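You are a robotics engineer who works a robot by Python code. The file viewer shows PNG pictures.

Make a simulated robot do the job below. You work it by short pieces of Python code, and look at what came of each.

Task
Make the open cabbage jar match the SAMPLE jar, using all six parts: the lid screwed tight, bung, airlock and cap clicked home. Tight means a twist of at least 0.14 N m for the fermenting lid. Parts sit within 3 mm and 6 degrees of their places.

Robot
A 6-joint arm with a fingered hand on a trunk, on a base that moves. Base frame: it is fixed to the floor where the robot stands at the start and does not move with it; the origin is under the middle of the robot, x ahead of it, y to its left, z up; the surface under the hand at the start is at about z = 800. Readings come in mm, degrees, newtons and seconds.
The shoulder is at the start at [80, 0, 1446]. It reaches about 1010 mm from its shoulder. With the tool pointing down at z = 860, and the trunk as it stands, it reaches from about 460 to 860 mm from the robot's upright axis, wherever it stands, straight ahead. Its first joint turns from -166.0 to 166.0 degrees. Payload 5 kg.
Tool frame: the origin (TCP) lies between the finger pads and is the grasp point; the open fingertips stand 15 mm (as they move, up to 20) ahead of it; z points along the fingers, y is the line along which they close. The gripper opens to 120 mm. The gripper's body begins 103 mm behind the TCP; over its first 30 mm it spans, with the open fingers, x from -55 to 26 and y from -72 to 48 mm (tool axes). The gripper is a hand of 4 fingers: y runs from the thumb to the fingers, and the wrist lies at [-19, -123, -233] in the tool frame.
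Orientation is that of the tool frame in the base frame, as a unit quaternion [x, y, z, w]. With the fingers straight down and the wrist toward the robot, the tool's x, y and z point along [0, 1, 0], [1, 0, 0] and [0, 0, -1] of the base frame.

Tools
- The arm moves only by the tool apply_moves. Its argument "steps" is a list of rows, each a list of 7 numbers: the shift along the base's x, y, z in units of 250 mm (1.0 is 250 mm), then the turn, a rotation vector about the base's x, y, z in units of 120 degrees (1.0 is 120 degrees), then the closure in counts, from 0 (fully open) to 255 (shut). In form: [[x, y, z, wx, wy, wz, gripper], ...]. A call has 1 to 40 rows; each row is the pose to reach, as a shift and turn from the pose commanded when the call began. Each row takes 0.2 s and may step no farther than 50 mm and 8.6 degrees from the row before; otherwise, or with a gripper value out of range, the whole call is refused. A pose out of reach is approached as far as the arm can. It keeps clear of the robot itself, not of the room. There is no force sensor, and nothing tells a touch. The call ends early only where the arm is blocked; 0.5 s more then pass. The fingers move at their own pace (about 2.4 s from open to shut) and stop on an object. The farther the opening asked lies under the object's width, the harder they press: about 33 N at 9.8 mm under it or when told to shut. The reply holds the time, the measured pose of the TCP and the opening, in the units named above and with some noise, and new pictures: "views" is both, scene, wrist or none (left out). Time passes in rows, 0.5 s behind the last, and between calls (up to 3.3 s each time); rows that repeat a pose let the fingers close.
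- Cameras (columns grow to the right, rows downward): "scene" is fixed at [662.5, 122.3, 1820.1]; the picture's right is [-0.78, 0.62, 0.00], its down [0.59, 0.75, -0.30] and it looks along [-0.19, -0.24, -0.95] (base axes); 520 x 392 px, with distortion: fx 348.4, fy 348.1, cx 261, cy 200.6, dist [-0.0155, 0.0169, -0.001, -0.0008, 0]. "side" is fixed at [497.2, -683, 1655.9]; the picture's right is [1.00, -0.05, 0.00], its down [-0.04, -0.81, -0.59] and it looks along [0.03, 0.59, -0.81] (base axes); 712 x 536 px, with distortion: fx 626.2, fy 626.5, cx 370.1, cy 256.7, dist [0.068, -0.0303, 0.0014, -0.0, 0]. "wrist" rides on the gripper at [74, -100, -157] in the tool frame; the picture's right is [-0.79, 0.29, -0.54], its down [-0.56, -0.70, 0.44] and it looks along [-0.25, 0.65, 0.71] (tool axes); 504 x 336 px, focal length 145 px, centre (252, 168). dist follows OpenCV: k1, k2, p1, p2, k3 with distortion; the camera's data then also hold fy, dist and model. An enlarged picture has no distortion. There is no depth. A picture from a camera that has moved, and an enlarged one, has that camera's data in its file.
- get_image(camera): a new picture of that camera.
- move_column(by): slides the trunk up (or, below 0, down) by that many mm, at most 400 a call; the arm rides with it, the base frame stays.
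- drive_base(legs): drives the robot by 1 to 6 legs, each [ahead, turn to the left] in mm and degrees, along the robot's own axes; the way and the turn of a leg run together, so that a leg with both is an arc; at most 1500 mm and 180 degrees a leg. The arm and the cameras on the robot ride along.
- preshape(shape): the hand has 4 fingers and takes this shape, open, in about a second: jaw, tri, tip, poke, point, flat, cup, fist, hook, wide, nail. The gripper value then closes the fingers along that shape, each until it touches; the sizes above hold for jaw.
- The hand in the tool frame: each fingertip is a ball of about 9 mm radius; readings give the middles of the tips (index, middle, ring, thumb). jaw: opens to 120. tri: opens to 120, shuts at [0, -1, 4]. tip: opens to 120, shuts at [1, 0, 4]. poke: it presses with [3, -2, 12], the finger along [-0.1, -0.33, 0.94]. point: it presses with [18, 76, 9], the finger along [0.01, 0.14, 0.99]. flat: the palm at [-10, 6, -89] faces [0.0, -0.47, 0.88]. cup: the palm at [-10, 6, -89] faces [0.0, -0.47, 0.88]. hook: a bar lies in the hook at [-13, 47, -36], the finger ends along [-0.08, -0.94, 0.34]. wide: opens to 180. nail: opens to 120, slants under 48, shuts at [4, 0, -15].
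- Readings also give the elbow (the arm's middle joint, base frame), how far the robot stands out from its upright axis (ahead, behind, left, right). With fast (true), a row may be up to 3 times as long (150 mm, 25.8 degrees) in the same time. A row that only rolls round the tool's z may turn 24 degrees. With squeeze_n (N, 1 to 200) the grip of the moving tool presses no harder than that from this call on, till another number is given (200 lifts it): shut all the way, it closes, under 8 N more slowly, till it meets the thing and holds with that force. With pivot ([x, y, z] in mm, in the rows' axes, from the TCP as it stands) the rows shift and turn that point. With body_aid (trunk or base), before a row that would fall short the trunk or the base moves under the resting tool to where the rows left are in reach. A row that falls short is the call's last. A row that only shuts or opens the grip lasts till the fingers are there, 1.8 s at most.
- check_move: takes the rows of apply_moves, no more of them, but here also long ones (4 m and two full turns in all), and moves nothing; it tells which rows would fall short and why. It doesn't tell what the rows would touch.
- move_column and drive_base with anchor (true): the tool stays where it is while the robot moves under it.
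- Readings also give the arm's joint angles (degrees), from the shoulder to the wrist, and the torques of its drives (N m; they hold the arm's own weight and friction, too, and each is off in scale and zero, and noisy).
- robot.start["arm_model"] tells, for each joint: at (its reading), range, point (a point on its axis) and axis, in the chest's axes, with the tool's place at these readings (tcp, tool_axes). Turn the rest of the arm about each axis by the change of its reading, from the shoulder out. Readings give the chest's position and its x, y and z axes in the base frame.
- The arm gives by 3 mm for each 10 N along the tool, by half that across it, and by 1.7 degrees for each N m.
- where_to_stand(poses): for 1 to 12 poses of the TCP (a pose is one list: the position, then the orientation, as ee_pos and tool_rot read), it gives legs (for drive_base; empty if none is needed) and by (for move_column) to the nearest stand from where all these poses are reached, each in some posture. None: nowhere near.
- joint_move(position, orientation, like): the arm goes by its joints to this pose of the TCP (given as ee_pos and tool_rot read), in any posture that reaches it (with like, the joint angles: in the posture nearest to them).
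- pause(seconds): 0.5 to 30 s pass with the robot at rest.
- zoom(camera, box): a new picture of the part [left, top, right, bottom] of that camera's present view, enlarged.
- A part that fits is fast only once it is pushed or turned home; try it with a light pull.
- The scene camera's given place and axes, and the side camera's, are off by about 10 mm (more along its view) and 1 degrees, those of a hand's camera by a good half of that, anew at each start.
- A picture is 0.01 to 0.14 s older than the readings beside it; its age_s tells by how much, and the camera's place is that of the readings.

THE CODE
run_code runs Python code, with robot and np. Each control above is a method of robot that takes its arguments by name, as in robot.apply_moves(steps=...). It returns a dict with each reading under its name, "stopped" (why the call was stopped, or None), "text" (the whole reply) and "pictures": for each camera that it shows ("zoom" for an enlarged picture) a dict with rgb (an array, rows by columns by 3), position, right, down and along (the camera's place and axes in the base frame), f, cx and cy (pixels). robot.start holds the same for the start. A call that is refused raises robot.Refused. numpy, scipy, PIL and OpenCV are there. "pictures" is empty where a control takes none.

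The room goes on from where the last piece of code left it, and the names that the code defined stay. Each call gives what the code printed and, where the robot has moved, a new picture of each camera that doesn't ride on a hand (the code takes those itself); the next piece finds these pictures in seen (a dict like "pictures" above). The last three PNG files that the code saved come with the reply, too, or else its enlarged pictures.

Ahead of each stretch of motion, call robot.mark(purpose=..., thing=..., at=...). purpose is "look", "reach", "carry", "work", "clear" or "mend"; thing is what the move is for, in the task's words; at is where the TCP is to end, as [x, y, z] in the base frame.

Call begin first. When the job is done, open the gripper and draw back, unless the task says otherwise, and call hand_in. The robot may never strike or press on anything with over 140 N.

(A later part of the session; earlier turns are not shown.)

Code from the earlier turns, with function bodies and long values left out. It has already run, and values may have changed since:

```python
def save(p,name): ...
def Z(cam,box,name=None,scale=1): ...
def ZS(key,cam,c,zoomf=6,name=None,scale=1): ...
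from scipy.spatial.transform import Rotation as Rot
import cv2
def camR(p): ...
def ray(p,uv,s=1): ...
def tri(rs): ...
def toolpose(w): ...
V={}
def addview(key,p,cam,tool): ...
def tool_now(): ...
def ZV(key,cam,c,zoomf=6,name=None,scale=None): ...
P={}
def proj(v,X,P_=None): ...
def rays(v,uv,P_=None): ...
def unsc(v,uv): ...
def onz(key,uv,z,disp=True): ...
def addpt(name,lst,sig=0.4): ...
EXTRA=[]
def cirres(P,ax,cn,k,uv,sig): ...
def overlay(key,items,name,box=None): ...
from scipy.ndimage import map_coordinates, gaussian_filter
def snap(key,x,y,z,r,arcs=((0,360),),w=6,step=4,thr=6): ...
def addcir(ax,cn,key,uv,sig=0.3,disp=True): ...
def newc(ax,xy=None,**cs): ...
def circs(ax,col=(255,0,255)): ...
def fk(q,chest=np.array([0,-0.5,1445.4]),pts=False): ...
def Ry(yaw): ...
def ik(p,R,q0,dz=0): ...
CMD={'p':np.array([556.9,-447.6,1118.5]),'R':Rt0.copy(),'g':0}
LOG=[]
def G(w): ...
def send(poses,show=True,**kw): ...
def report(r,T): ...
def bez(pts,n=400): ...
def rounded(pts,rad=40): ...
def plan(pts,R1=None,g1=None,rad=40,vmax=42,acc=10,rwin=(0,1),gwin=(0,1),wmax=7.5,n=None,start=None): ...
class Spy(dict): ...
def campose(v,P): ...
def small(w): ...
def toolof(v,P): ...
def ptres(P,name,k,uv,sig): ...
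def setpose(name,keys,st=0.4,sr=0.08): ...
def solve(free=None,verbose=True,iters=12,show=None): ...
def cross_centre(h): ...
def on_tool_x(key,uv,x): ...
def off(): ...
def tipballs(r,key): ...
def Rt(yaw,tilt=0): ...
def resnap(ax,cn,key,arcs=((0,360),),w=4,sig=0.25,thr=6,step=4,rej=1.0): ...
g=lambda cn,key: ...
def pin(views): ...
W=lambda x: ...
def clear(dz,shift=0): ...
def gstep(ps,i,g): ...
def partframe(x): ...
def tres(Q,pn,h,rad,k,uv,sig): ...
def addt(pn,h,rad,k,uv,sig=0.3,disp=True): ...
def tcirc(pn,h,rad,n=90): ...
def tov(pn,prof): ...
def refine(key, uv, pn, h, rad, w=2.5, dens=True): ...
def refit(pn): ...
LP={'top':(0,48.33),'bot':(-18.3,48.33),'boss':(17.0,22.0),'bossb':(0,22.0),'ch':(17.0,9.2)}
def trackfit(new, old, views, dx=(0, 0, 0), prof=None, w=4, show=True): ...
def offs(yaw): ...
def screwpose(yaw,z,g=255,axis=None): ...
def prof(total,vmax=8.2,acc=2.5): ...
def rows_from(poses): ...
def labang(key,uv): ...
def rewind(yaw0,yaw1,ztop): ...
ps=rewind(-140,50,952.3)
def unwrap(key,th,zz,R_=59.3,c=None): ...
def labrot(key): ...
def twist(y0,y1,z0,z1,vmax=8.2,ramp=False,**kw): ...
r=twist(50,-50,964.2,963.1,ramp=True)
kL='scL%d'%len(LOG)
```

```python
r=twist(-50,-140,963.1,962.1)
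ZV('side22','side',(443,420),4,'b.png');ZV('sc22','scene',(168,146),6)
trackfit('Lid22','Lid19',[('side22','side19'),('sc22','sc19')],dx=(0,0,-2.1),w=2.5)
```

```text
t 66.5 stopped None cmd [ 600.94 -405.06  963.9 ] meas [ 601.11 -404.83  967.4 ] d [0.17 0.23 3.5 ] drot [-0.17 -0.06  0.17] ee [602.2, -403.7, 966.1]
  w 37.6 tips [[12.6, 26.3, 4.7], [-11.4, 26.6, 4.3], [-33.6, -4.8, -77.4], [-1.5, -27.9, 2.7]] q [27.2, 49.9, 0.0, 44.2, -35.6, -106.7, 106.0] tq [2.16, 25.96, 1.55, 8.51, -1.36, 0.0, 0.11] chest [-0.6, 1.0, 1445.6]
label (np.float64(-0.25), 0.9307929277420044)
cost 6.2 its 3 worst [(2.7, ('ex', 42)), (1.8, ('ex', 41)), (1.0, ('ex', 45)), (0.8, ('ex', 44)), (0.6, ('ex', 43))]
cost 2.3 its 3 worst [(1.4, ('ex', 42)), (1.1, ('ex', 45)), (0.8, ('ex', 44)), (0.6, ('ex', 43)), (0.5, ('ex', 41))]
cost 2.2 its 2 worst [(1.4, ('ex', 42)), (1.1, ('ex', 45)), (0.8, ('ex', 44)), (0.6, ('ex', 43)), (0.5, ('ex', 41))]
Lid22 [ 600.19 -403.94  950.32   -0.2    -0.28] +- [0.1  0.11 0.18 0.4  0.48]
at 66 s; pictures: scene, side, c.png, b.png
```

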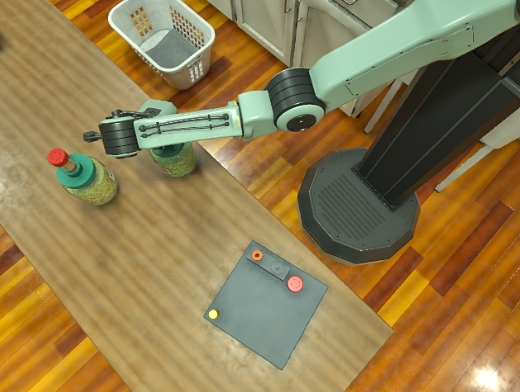

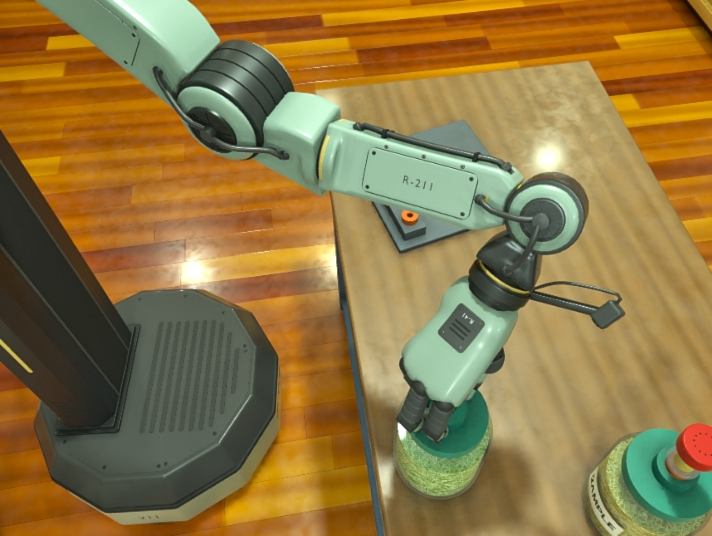

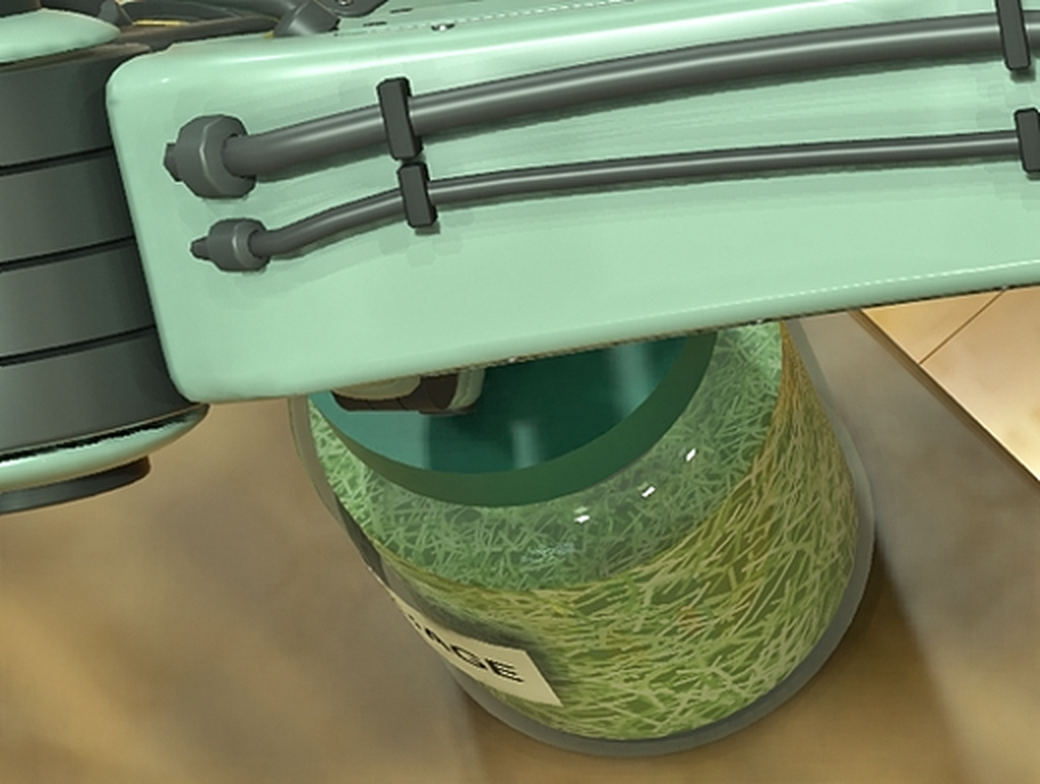

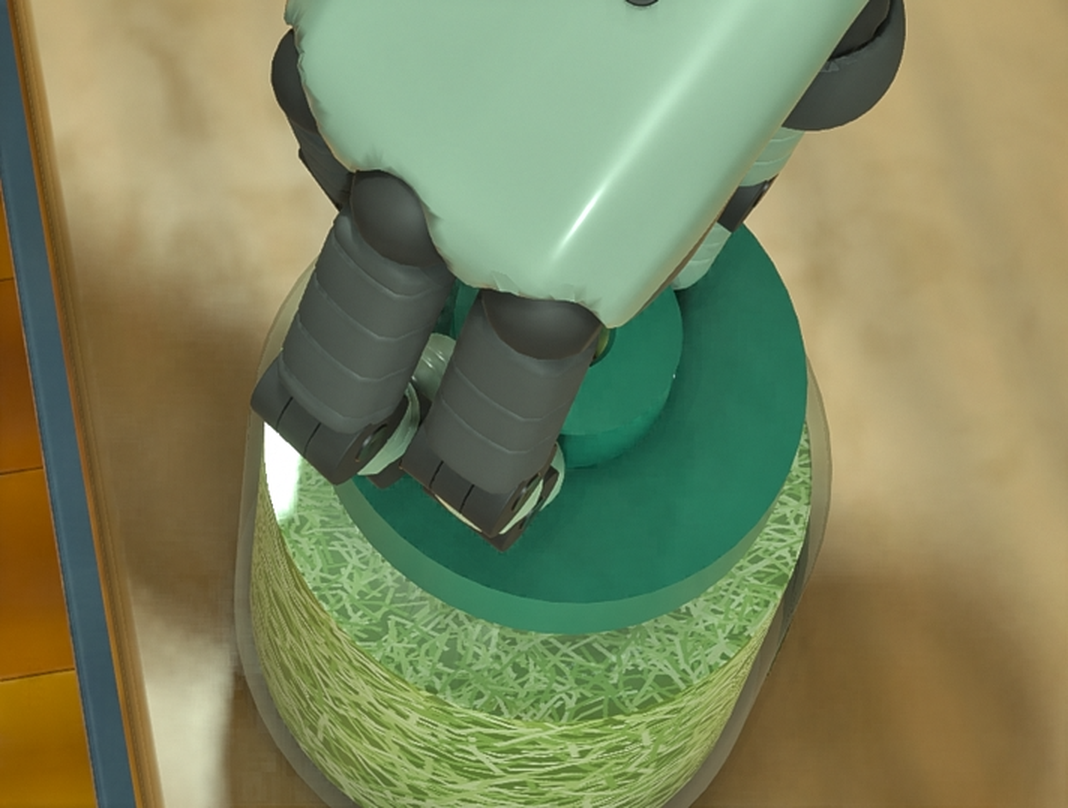

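```python
ps=rewind(-140,50,949.6)
robot.mark(purpose='reach',thing='lid',at=list(ps[-1][0]))
r=send(ps)
if 33<r['grip_width']<41 and not r['stopped']:
    r=twist(50,-40,961.2,960.0,ramp=True)
ZV('wr23','wrist',(230,205),2.5,'a.png');ZV('side23','side',(443,420),4,'b.png');
```

```text
t 74.0 stopped None cmd [ 598.71 -404.67  967.5 ] meas [ 601.11 -404.64  966.7 ] d [ 2.39  0.03 -0.8 ] drot [ 0.14  0.13 -0.18] ee [600.4, -405.2, 967.2]
  w 35.2 tips [[12.3, 26.4, 4.4], [-11.5, 26.1, 5.0], [-33.5, -8.6, -71.7], [0.0, -27.8, 3.7]] q [48.3, 51.8, 0.0, 40.6, 37.0, -96.9, -94.9] tq [1.79, 30.78, 1.8, 10.65, 1.07, -0.34, 0.04] chest [0.8, -0.2, 1445.3]
t 77.5 stopped None cmd [ 600.48 -403.23  960.7 ] meas [ 600.82 -403.88  965.58] d [ 0.34 -0.65  4.88] drot [-0.22 -0.43 -0.04] ee [600.2, -403.7, 966.3]
  w 33.7 tips [[11.3, 24.7, 5.9], [-10.9, 24.5, 5.3], [-33.7, -5.0, -77.9], [0.9, -27.8, 3.0]] q [39.4, 25.2, 0.0, 88.9, -0.3, -76.6, 0.7] tq [-0.22, 18.85, 1.57, 7.26, -0.05, 0.46, -0.07] chest [-1.9, 0.6, 1445.1]
label (np.float64(-0.25), 0.9466896653175354)
at 77 s; pictures: scene, side, c.png, a.png, b.png
```

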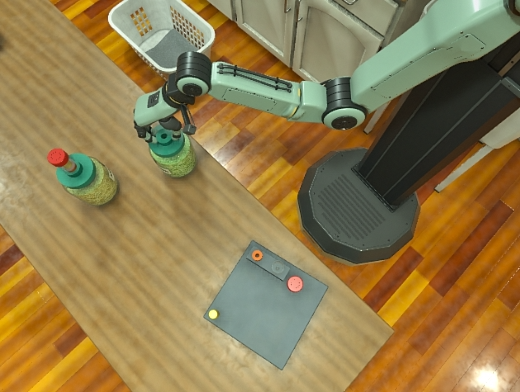

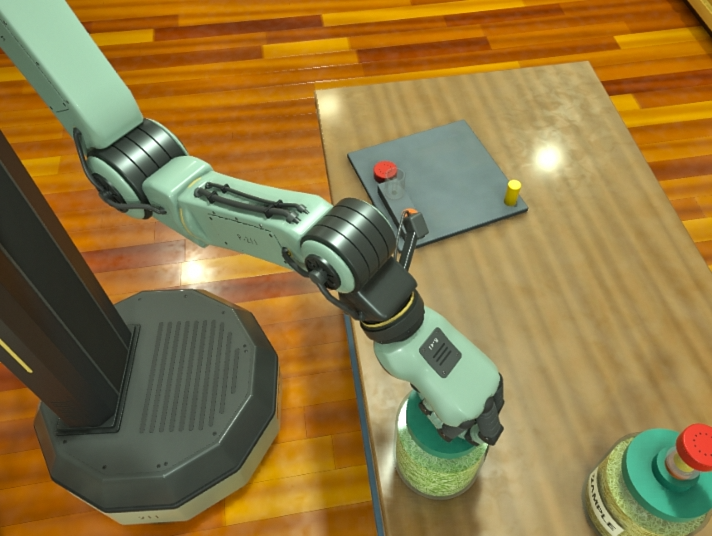

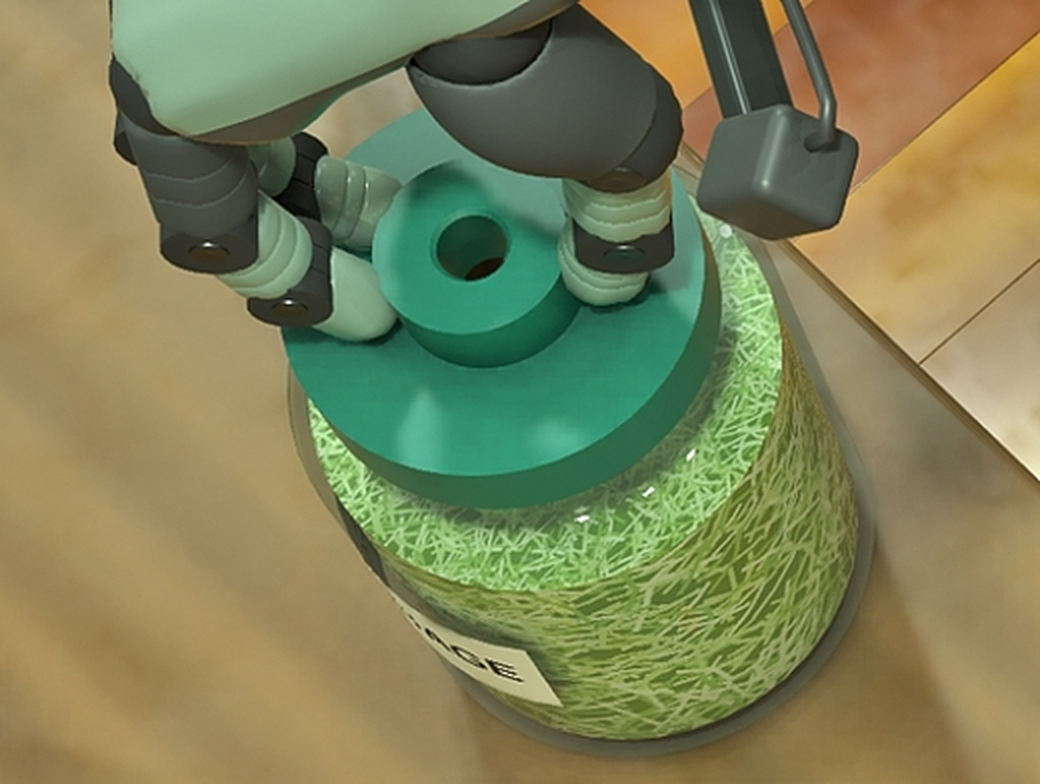

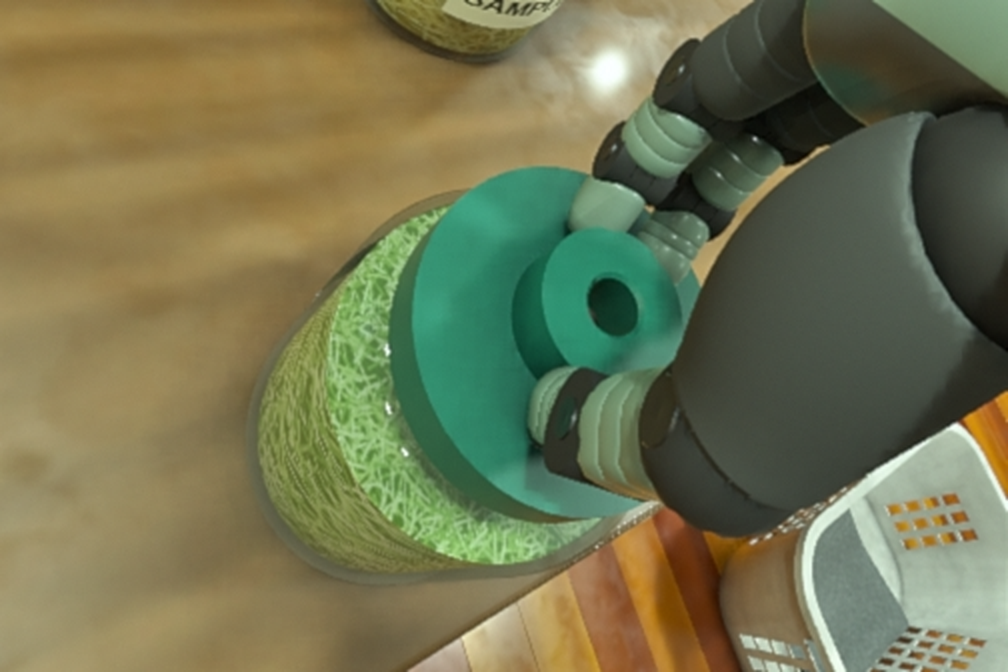

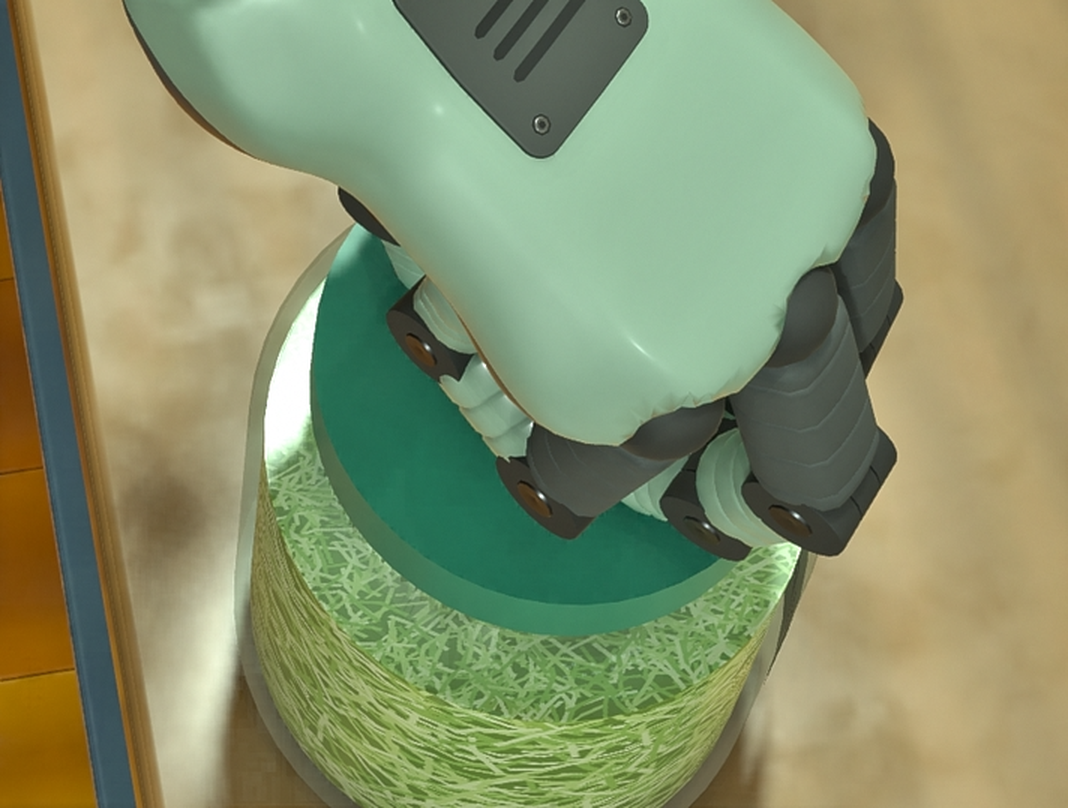

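```python
yaw=-40;z=960.0
def lag(): return np.degrees(Rot.from_matrix(LOG[-1][2][0]@CMD['R'].T).as_rotvec())[2]
for i in range(4):
    r=twist(yaw,yaw-22,z,z-0.5,vmax=7); yaw-=22; z-=0.5
    lr=labrot('scL%d'%len(LOG))
    if lr[0]<-1.5 or lag()>0.55 or r['stopped']: break
print(yaw)
ZV('wr24','wrist',(230,205),2.5,'a.png');ZV('side24','side',(443,420),4,'b.png');
```

```text
t 79.0 stopped None cmd [ 600.81 -403.46  960.2 ] meas [ 601.71 -403.89  965.36] d [ 0.9  -0.43  5.16] drot [-0.16 -0.29  0.  ] ee [600.2, -403.8, 966.0]
  w 33.7 tips [[11.3, 24.7, 5.9], [-10.9, 24.5, 5.3], [-33.7, -5.0, -77.9], [0.9, -27.8, 3.0]] q [34.4, 25.9, 0.0, 87.7, -16.5, -80.0, 25.6] tq [-0.14, 18.35, 1.27, 8.08, -0.28, 0.5, -0.02] chest [-2.0, 1.0, 1445.1]
label (np.float64(-0.25), 0.9458163380622864)
t 80.3 stopped None cmd [ 601.03 -403.87  959.7 ] meas [ 600.92 -403.51  965.67] d [-0.11  0.36  5.97] drot [-0.14 -0.17  0.32] ee [601.5, -404.3, 965.7]
  w 33.7 tips [[11.3, 24.7, 5.9], [-10.9, 24.5, 5.3], [-33.7, -5.0, -77.9], [0.3, -29.4, 3.6]] q [30.2, 29.4, 0.0, 81.8, -29.1, -87.3, 48.7] tq [0.08, 19.66, 1.67, 7.93, -0.01, 0.26, -0.07] chest [-1.9, 1.1, 1445.1]
label (np.float64(-0.25), 0.9155946373939514)
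t 81.8 stopped None cmd [ 601.11 -404.34  959.55] meas [ 601.72 -404.46  964.7 ] d [ 0.61 -0.11  5.15] drot [-0.15 -0.23  0.36] ee [601.9, -404.9, 964.9]
  w 33.4 tips [[12.2, 24.4, 5.1], [-11.6, 24.9, 4.6], [-33.7, -5.0, -77.9], [-2.4, -28.9, 3.2]] q [27.7, 35.6, 0.0, 70.9, -36.3, -95.9, 70.7] tq [1.68, 20.82, 1.52, 8.06, -0.82, -0.09, 0.1] chest [-0.0, 0.9, 1446.2]
label (np.float64(-0.25), 0.9439204335212708)
t 83.2 stopped None cmd [ 601.04 -404.82  959.54] meas [ 602.28 -404.73  963.86] d [1.24 0.09 4.33] drot [-0.53 -0.22  1.21] ee [602.8, -405.9, 965.1]
  w 33.0 tips [[12.6, 24.1, 5.4], [-11.9, 26.0, 4.7], [-33.7, -5.0, -77.9], [-6.3, -28.8, 2.8]] q [26.9, 43.6, 0.0, 55.8, -37.9, -103.2, 92.4] tq [1.52, 21.71, 1.47, 7.51, -0.63, -0.59, 0.32] chest [-0.2, 0.9, 1446.2]
label (np.float64(-0.25), 0.9314744472503662)
-128
at 83 s; pictures: scene, side, c.png, a.png, b.png
```

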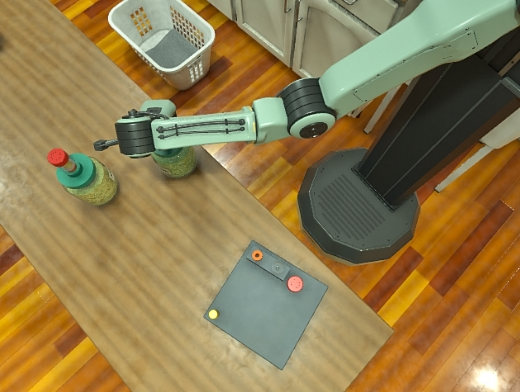

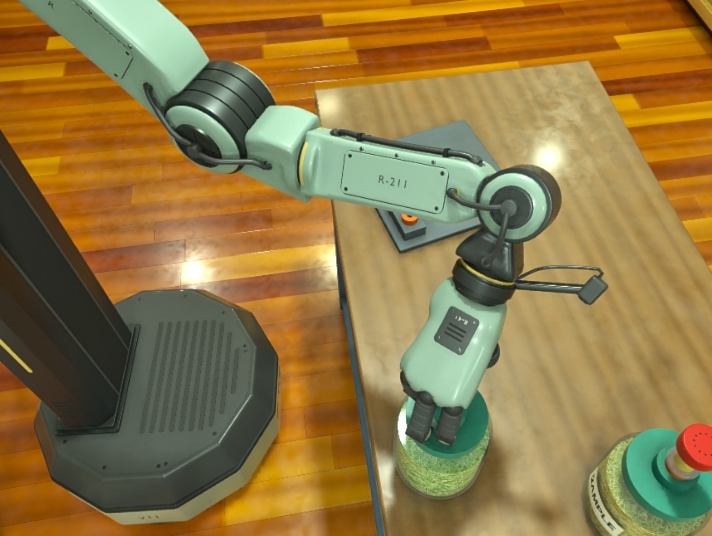

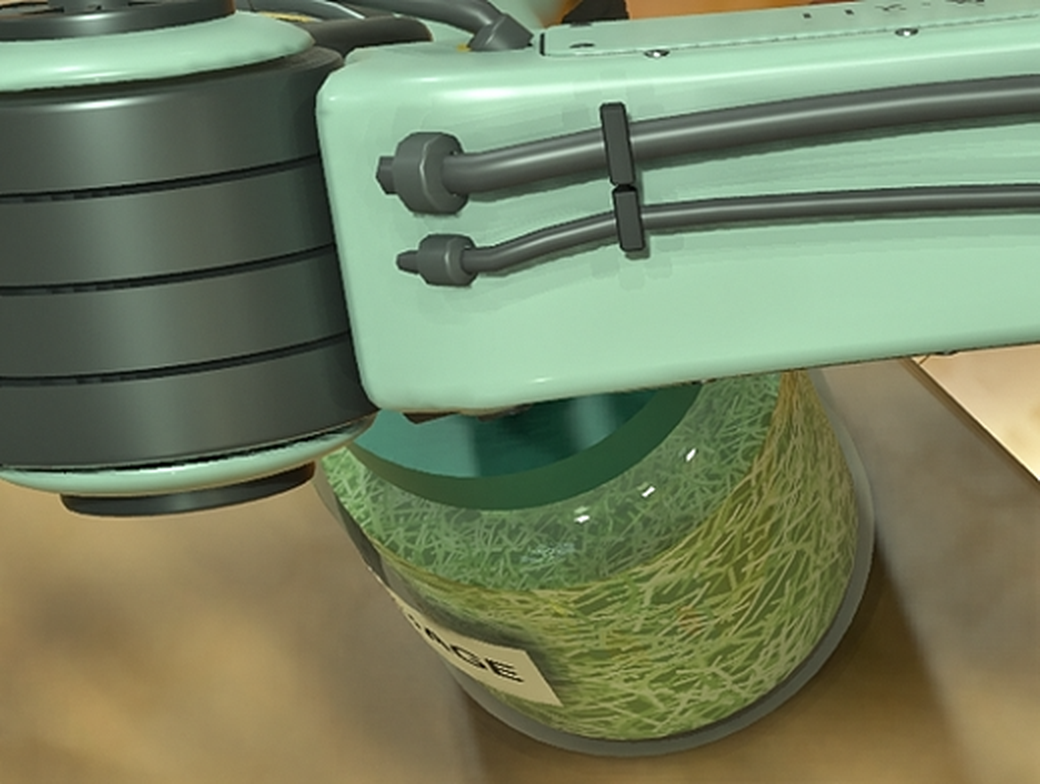

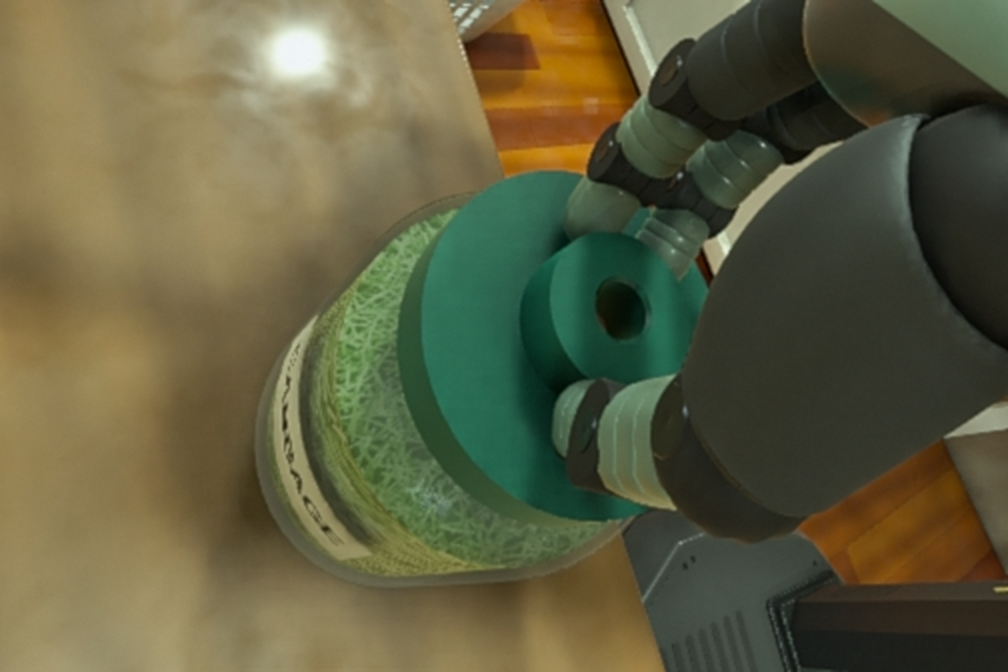

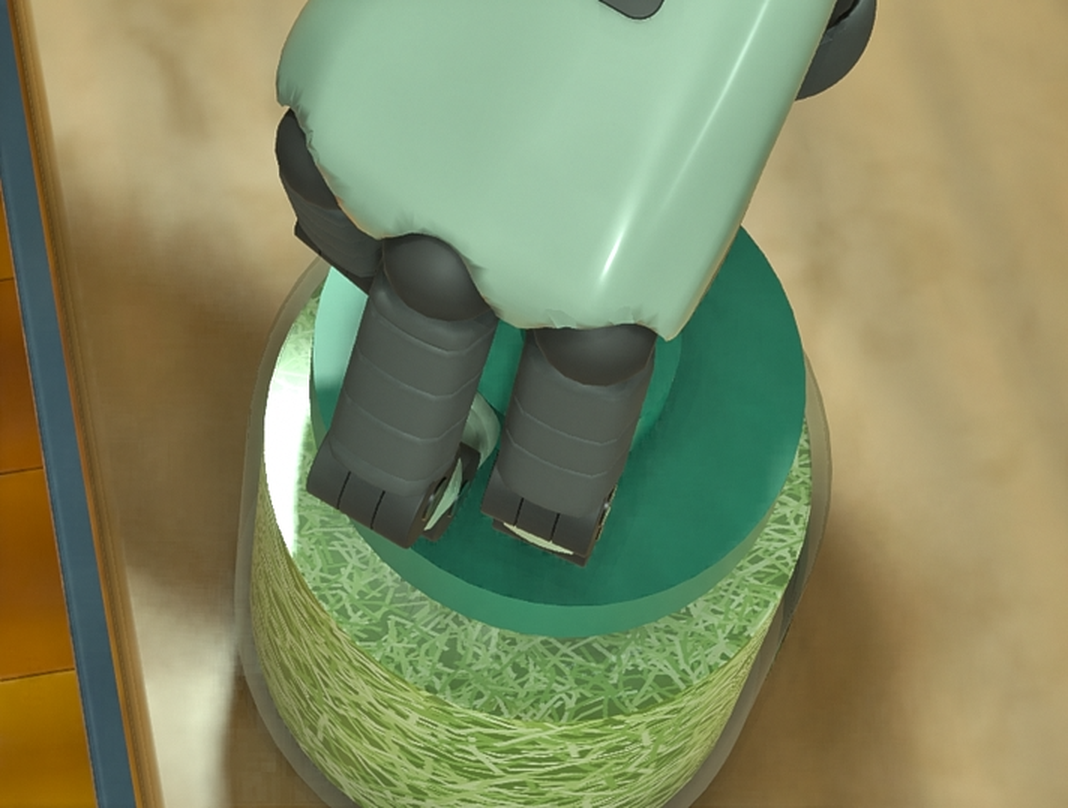

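```python
print({n:P[n] for n in P if n[0] in 'BAFC' or n in('r1','r2','r3','r4','cap','float')})
def plan2(pts,R1,g1=None,gi=0,rad=40,vmax=42,acc=8,rstart=0,rend=2,start=None):
    p0,R0,g0=start if start is not None else (CMD['p'],CMD['R'],CMD['g'])
    rv=Rot.from_matrix(R1@R0.T).as_rotvec(); ang=np.degrees(np.linalg.norm(rv))
    nr=len(prof(ang)) if ang>0.5 else 1
    base=plan(pts,rad=rad,vmax=vmax,acc=acc,start=(p0,R0,g0)); N=max(len(base),nr+rstart+rend)
    base=plan(pts,rad=rad,vmax=vmax,acc=acc,start=(p0,R0,g0),n=N)
    m=N-rstart-rend; pr=np.r_[0,prof(ang)] if ang>0.5 else np.array([0,1.])
    fr=np.interp((np.arange(1,N+1)-rstart)/m,np.linspace(0,1,len(pr)),pr)
    return [(b[0],Rot.from_rotvec(rv*f).as_matrix()@R0,(g1 if g1 is not None and i>=gi else g0)) for i,(b,f) in enumerate(zip(base,fr))]
p=CMD['p'].copy();R=CMD['R'].copy()
ps0=[(p+[0,0,4],R,255),(p+[0,0,4],R,G(58))]
robot.mark(purpose='clear',thing='lid',at=list(p+[0,0,50]))
tgt=np.array([*P['B'],P['r1'][2]+9.8+3.8])
ps=ps0+plan2([[p[0],p[1],1020],[tgt[0],tgt[1],990],tgt],Rt(19.5,2),G(44),gi=9,rad=[45,100],rstart=4,rend=4,start=ps0[-1]); ps+=[ps[-1]]
print(len(ps),robot.check_move(steps=rows_from(ps))['text']); print(np.array([q[0] for q in ps]))
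```

```text
{'cap': array([560.18, 108.55, 829.39]), 'r1': array([543.88,  68.28, 832.63]), 'r2': array([580.74,  82.62, 832.6 ]), 'r3': array([620.96, -30.47, 832.62]), 'r4': array([583.71, -43.8 , 832.63]), 'float': array([777.75,  35.39, 857.44]), 'B': array([594.01, -14.01]), 'B.top': array([845.31,  14.08]), 'B.bot': array([833.85,  14.06]), 'B.ch': array([845.35,   5.85]), 'A': array([572.23,  47.09]), 'A.top': array([878.92,  17.2 ]), 'A.topi': array([878.92,  14.61]), 'A.bot': array([833.89,  17.27]), 'A.tube': array([867.96,   4.59]), 'A.hole': array([832.73,   5.28]), 'C': array([560.15, 108.58]), 'C.top': array([828.57,  21.14]), 'C.bot': array([811.59,  21.19]), 'F': array([777.71,  35.43]), 'F.top': array([856.41,  10.99]), 'F.bot': array([811.84,  10.87])}
33 every row is in reach
fingertips at the last pose, as now bent (base frame): [[612.0, 6.0, 842.0], [622.0, -16.0, 842.0], [598.0, -49.0, 924.0], [569.0, -29.0, 842.0]]
[[ 601.04 -404.82  963.54]
 [ 601.04 -404.82  963.54]
 [ 601.04 -404.82  964.99]
 [ 601.04 -404.82  969.36]
 [ 601.04 -404.8   976.63]
 [ 601.03 -403.91  986.76]
 [ 600.96 -400.03  999.22]
 [ 600.77 -389.53 1011.02]
 [ 600.45 -371.64 1016.56]
 [ 600.06 -349.87 1015.78]
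 [ 599.61 -325.34 1013.9 ]
 [ 599.16 -300.09 1011.96]
 [ 598.71 -274.84 1010.02]
 [ 598.25 -249.59 1008.08]
 [ 597.8  -224.33 1006.15]
 [ 597.34 -199.08 1004.21]
 [ 596.89 -173.83 1002.27]
 [ 596.43 -148.58 1000.33]
 [ 595.98 -123.33  998.39]
 [ 595.53  -98.15  995.79]
 [ 595.09  -73.67  989.44]
 [ 594.68  -51.29  977.76]
 [ 594.36  -33.3   960.09]
 [ 594.15  -21.72  938.46]
 [ 594.05  -16.18  917.39]
 [ 594.02  -14.21  898.6 ]
 [ 594.01  -14.01  882.6 ]
 [ 594.01  -14.01  869.5 ]
 [ 594.01  -14.01  859.32]
 [ 594.01  -14.01  852.05]
 [ 594.01  -14.01  847.68]
 [ 594.01  -14.01  846.23]
 [ 594.01  -14.01  846.23]]
at 83 s; pictures: scene, side
```

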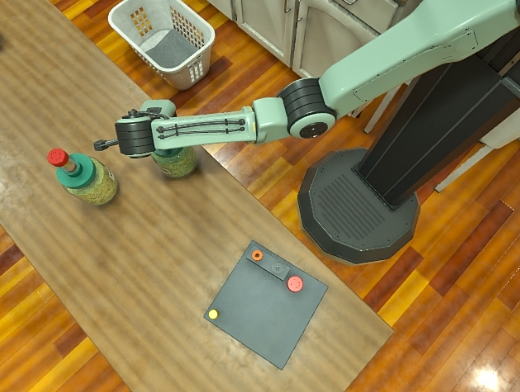

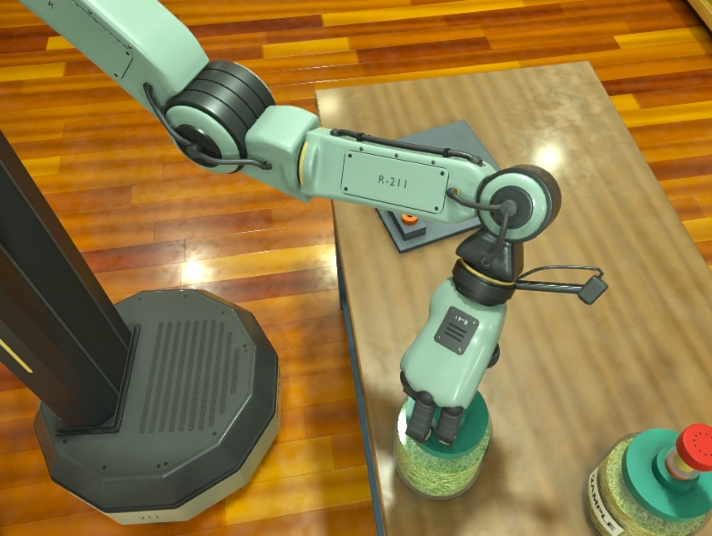

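```python
robot.mark(purpose='clear',thing='lid',at=list(ps[1][0]))
r=send(ps[:2])
robot.mark(purpose='reach',thing='bung',at=list(tgt))
r=send(ps[2:])
ZV('wr25','wrist',(250,200),4,'a.png');ZV('side25','side',(410,205),6,'b.png');ZV('side25j','side',(443,430),4.3,'c.png');ZV('sc25j','scene',(168,146),6)
setpose('pose25',['wr25','side25'],st=0.9,sr=0.12)
overlay('wr25',circs('B')+tipballs(r,'wr25'),'a.png');overlay('side25',circs('B')+tipballs(r,'wr25'),'b.png')
```

```text
t 85.1 stopped None cmd [ 601.04 -404.82  963.54] meas [ 601.72 -406.28  964.29] d [ 0.68 -1.46  0.76] drot [-0.19 -0.06  0.24] ee [603.0, -404.0, 964.5]
  w 63.1 tips [[10.9, 40.2, 4.9], [-10.9, 40.6, 4.2], [-32.9, -7.9, -66.5], [0.3, -39.8, 4.4]] q [26.9, 43.9, 0.0, 55.5, -37.7, -103.9, 93.1] tq [1.41, 26.65, 1.48, 9.29, -1.38, -0.21, -0.06] chest [0.2, -0.9, 1446.1]
t 91.4 stopped None cmd [594.01 -14.01 846.23] meas [593.86 -13.51 845.85] d [-0.15  0.5  -0.38] drot [-0.01  0.21 -0.1 ] ee [593.7, -13.8, 846.7]
  w 44.1 tips [[10.7, 30.5, 4.7], [-11.8, 31.1, 4.9], [-32.9, -8.2, -64.7], [0.1, -32.4, 4.5]] q [10.8, 3.6, 0.0, 98.5, 19.7, -68.4, -31.9] tq [-0.09, 13.79, 1.73, 11.69, 0.7, 1.16, 0.01] chest [0.3, -1.0, 1446.1]
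at 91 s; pictures: scene, side, c.png, a.png, b.png
```

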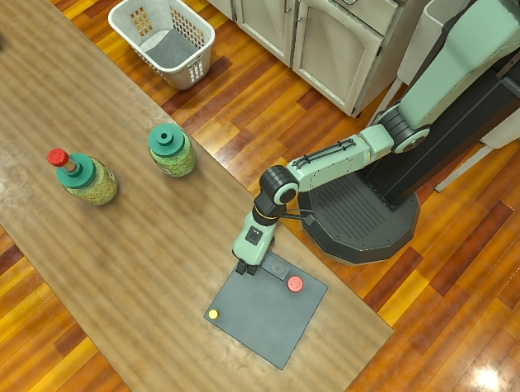

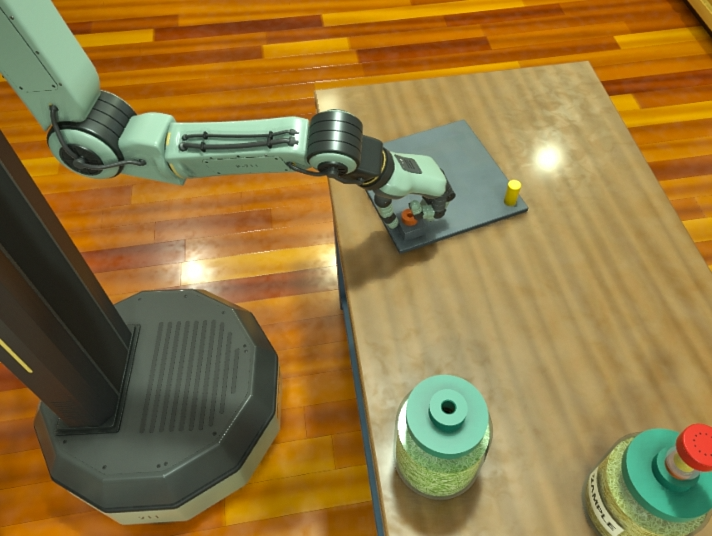

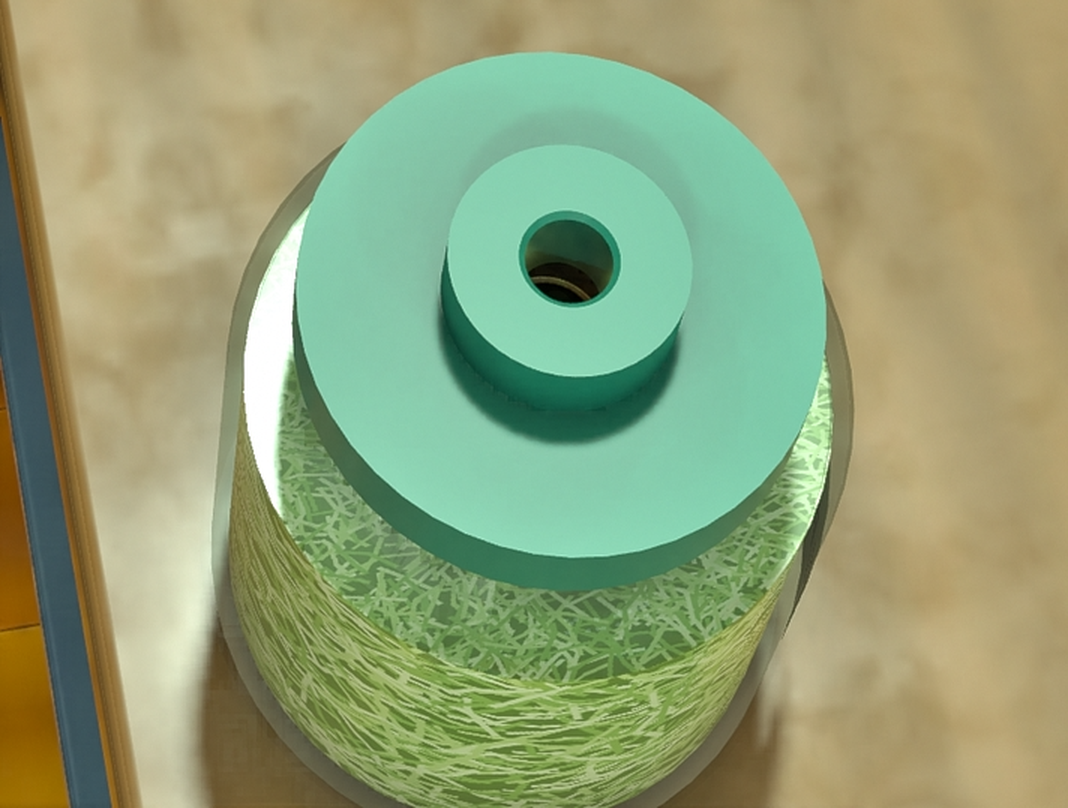

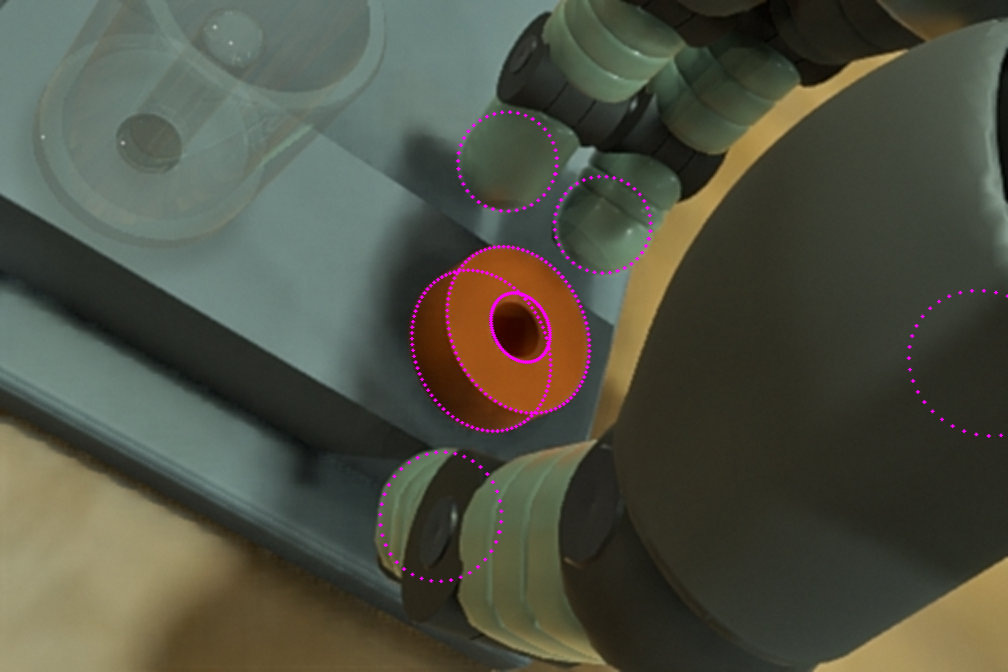

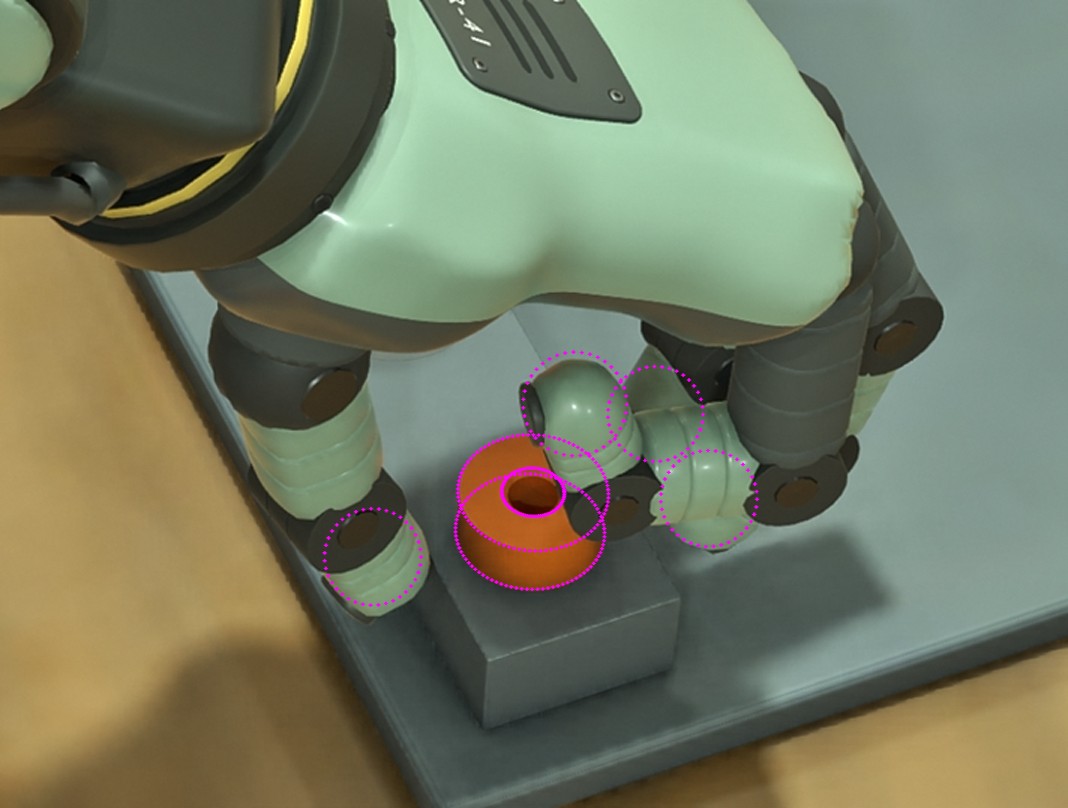

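```python
p=CMD['p']+[-0.3,-0.2,0.6]
r=send([(p,CMD['R'],G(34)),(p,CMD['R'],255)],squeeze_n=8)
ZV('wr26','wrist',(250,200),4,'a.png');ZV('side26','side',(410,205),6,'b.png')
overlay('wr26',circs('B')+tipballs(r,'wr26'),'a.png');overlay('side26',circs('B')+tipballs(r,'wr26'),'b.png')
```

```text
t 93.1 stopped None cmd [593.71 -14.21 846.83] meas [593.32 -14.81 847.24] d [-0.4  -0.6   0.41] drot [-0.09  0.23 -0.04] ee [593.9, -14.6, 848.3]
  w 23.5 tips [[10.3, 18.0, 5.2], [-11.1, 23.4, 5.3], [-33.1, -7.3, -66.2], [0.2, -23.2, 4.7]] q [10.8, 3.6, 0.0, 98.7, 19.7, -68.5, -31.8] tq [1.04, 13.29, 1.37, 10.88, 0.53, 0.8, -0.01] chest [0.4, -0.9, 1446.1]
at 93 s; pictures: scene, side, a.png, b.png
```

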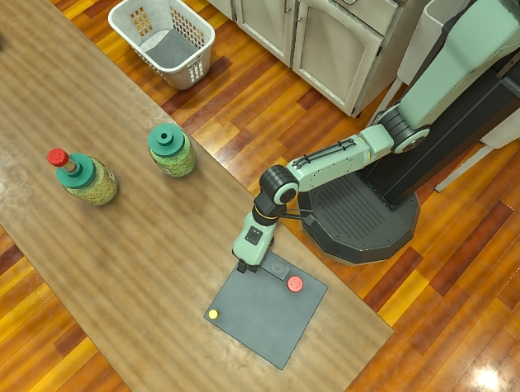

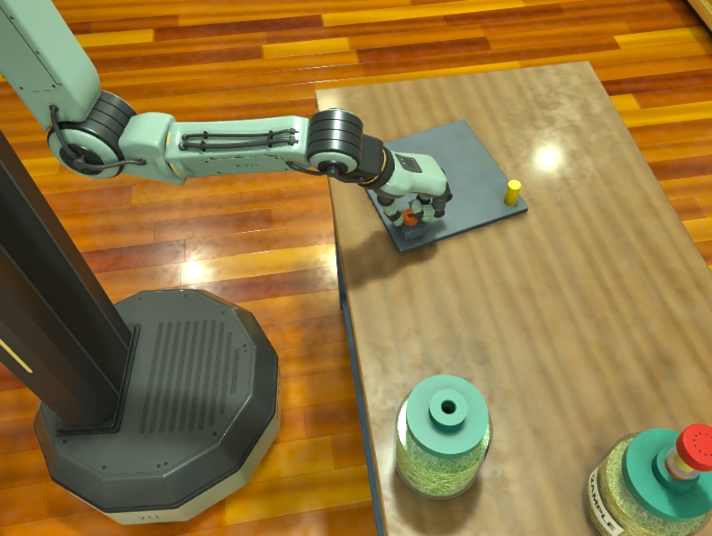

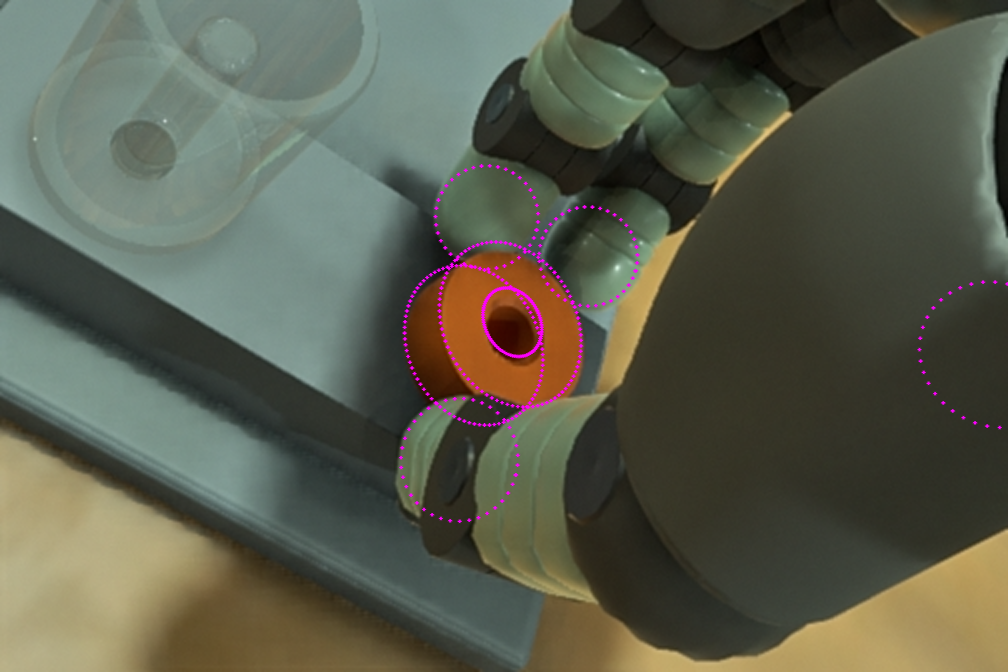

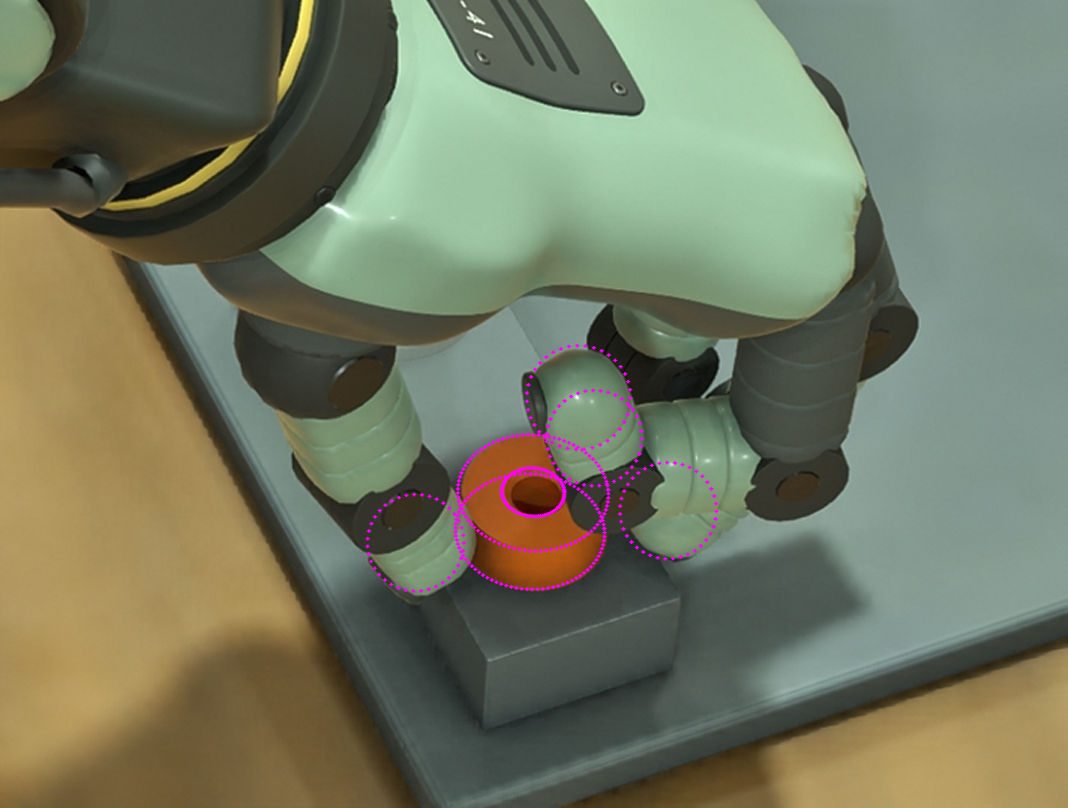

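```python
p=CMD['p']+[0,0,1.5]
r=send([(p,CMD['R'],255),(p,CMD['R'],255),(p,CMD['R'],255)])
ZV('wr27','wrist',(250,200),4,'a.png');ZV('side27','side',(410,205),6,'b.png')
overlay('wr27',circs('B')+tipballs(r,'wr27'),'a.png');overlay('side27',circs('B')+tipballs(r,'wr27'),'b.png')
```

```text
t 94.2 stopped None cmd [593.71 -14.21 848.33] meas [595.12 -13.75 847.77] d [ 1.4   0.46 -0.56] drot [-0.1   0.17 -0.15] ee [593.4, -14.8, 848.8]
  w 23.8 tips [[11.0, 20.1, 4.7], [-11.1, 23.4, 5.3], [-32.5, -6.7, -75.9], [0.1, -20.0, 2.7]] q [10.8, 3.6, 0.0, 98.8, 19.7, -68.7, -31.8] tq [0.42, 14.61, 1.47, 11.97, 0.82, 1.03, 0.04] chest [0.4, -1.0, 1446.1]
at 94 s; pictures: scene, side, a.png, b.png
```

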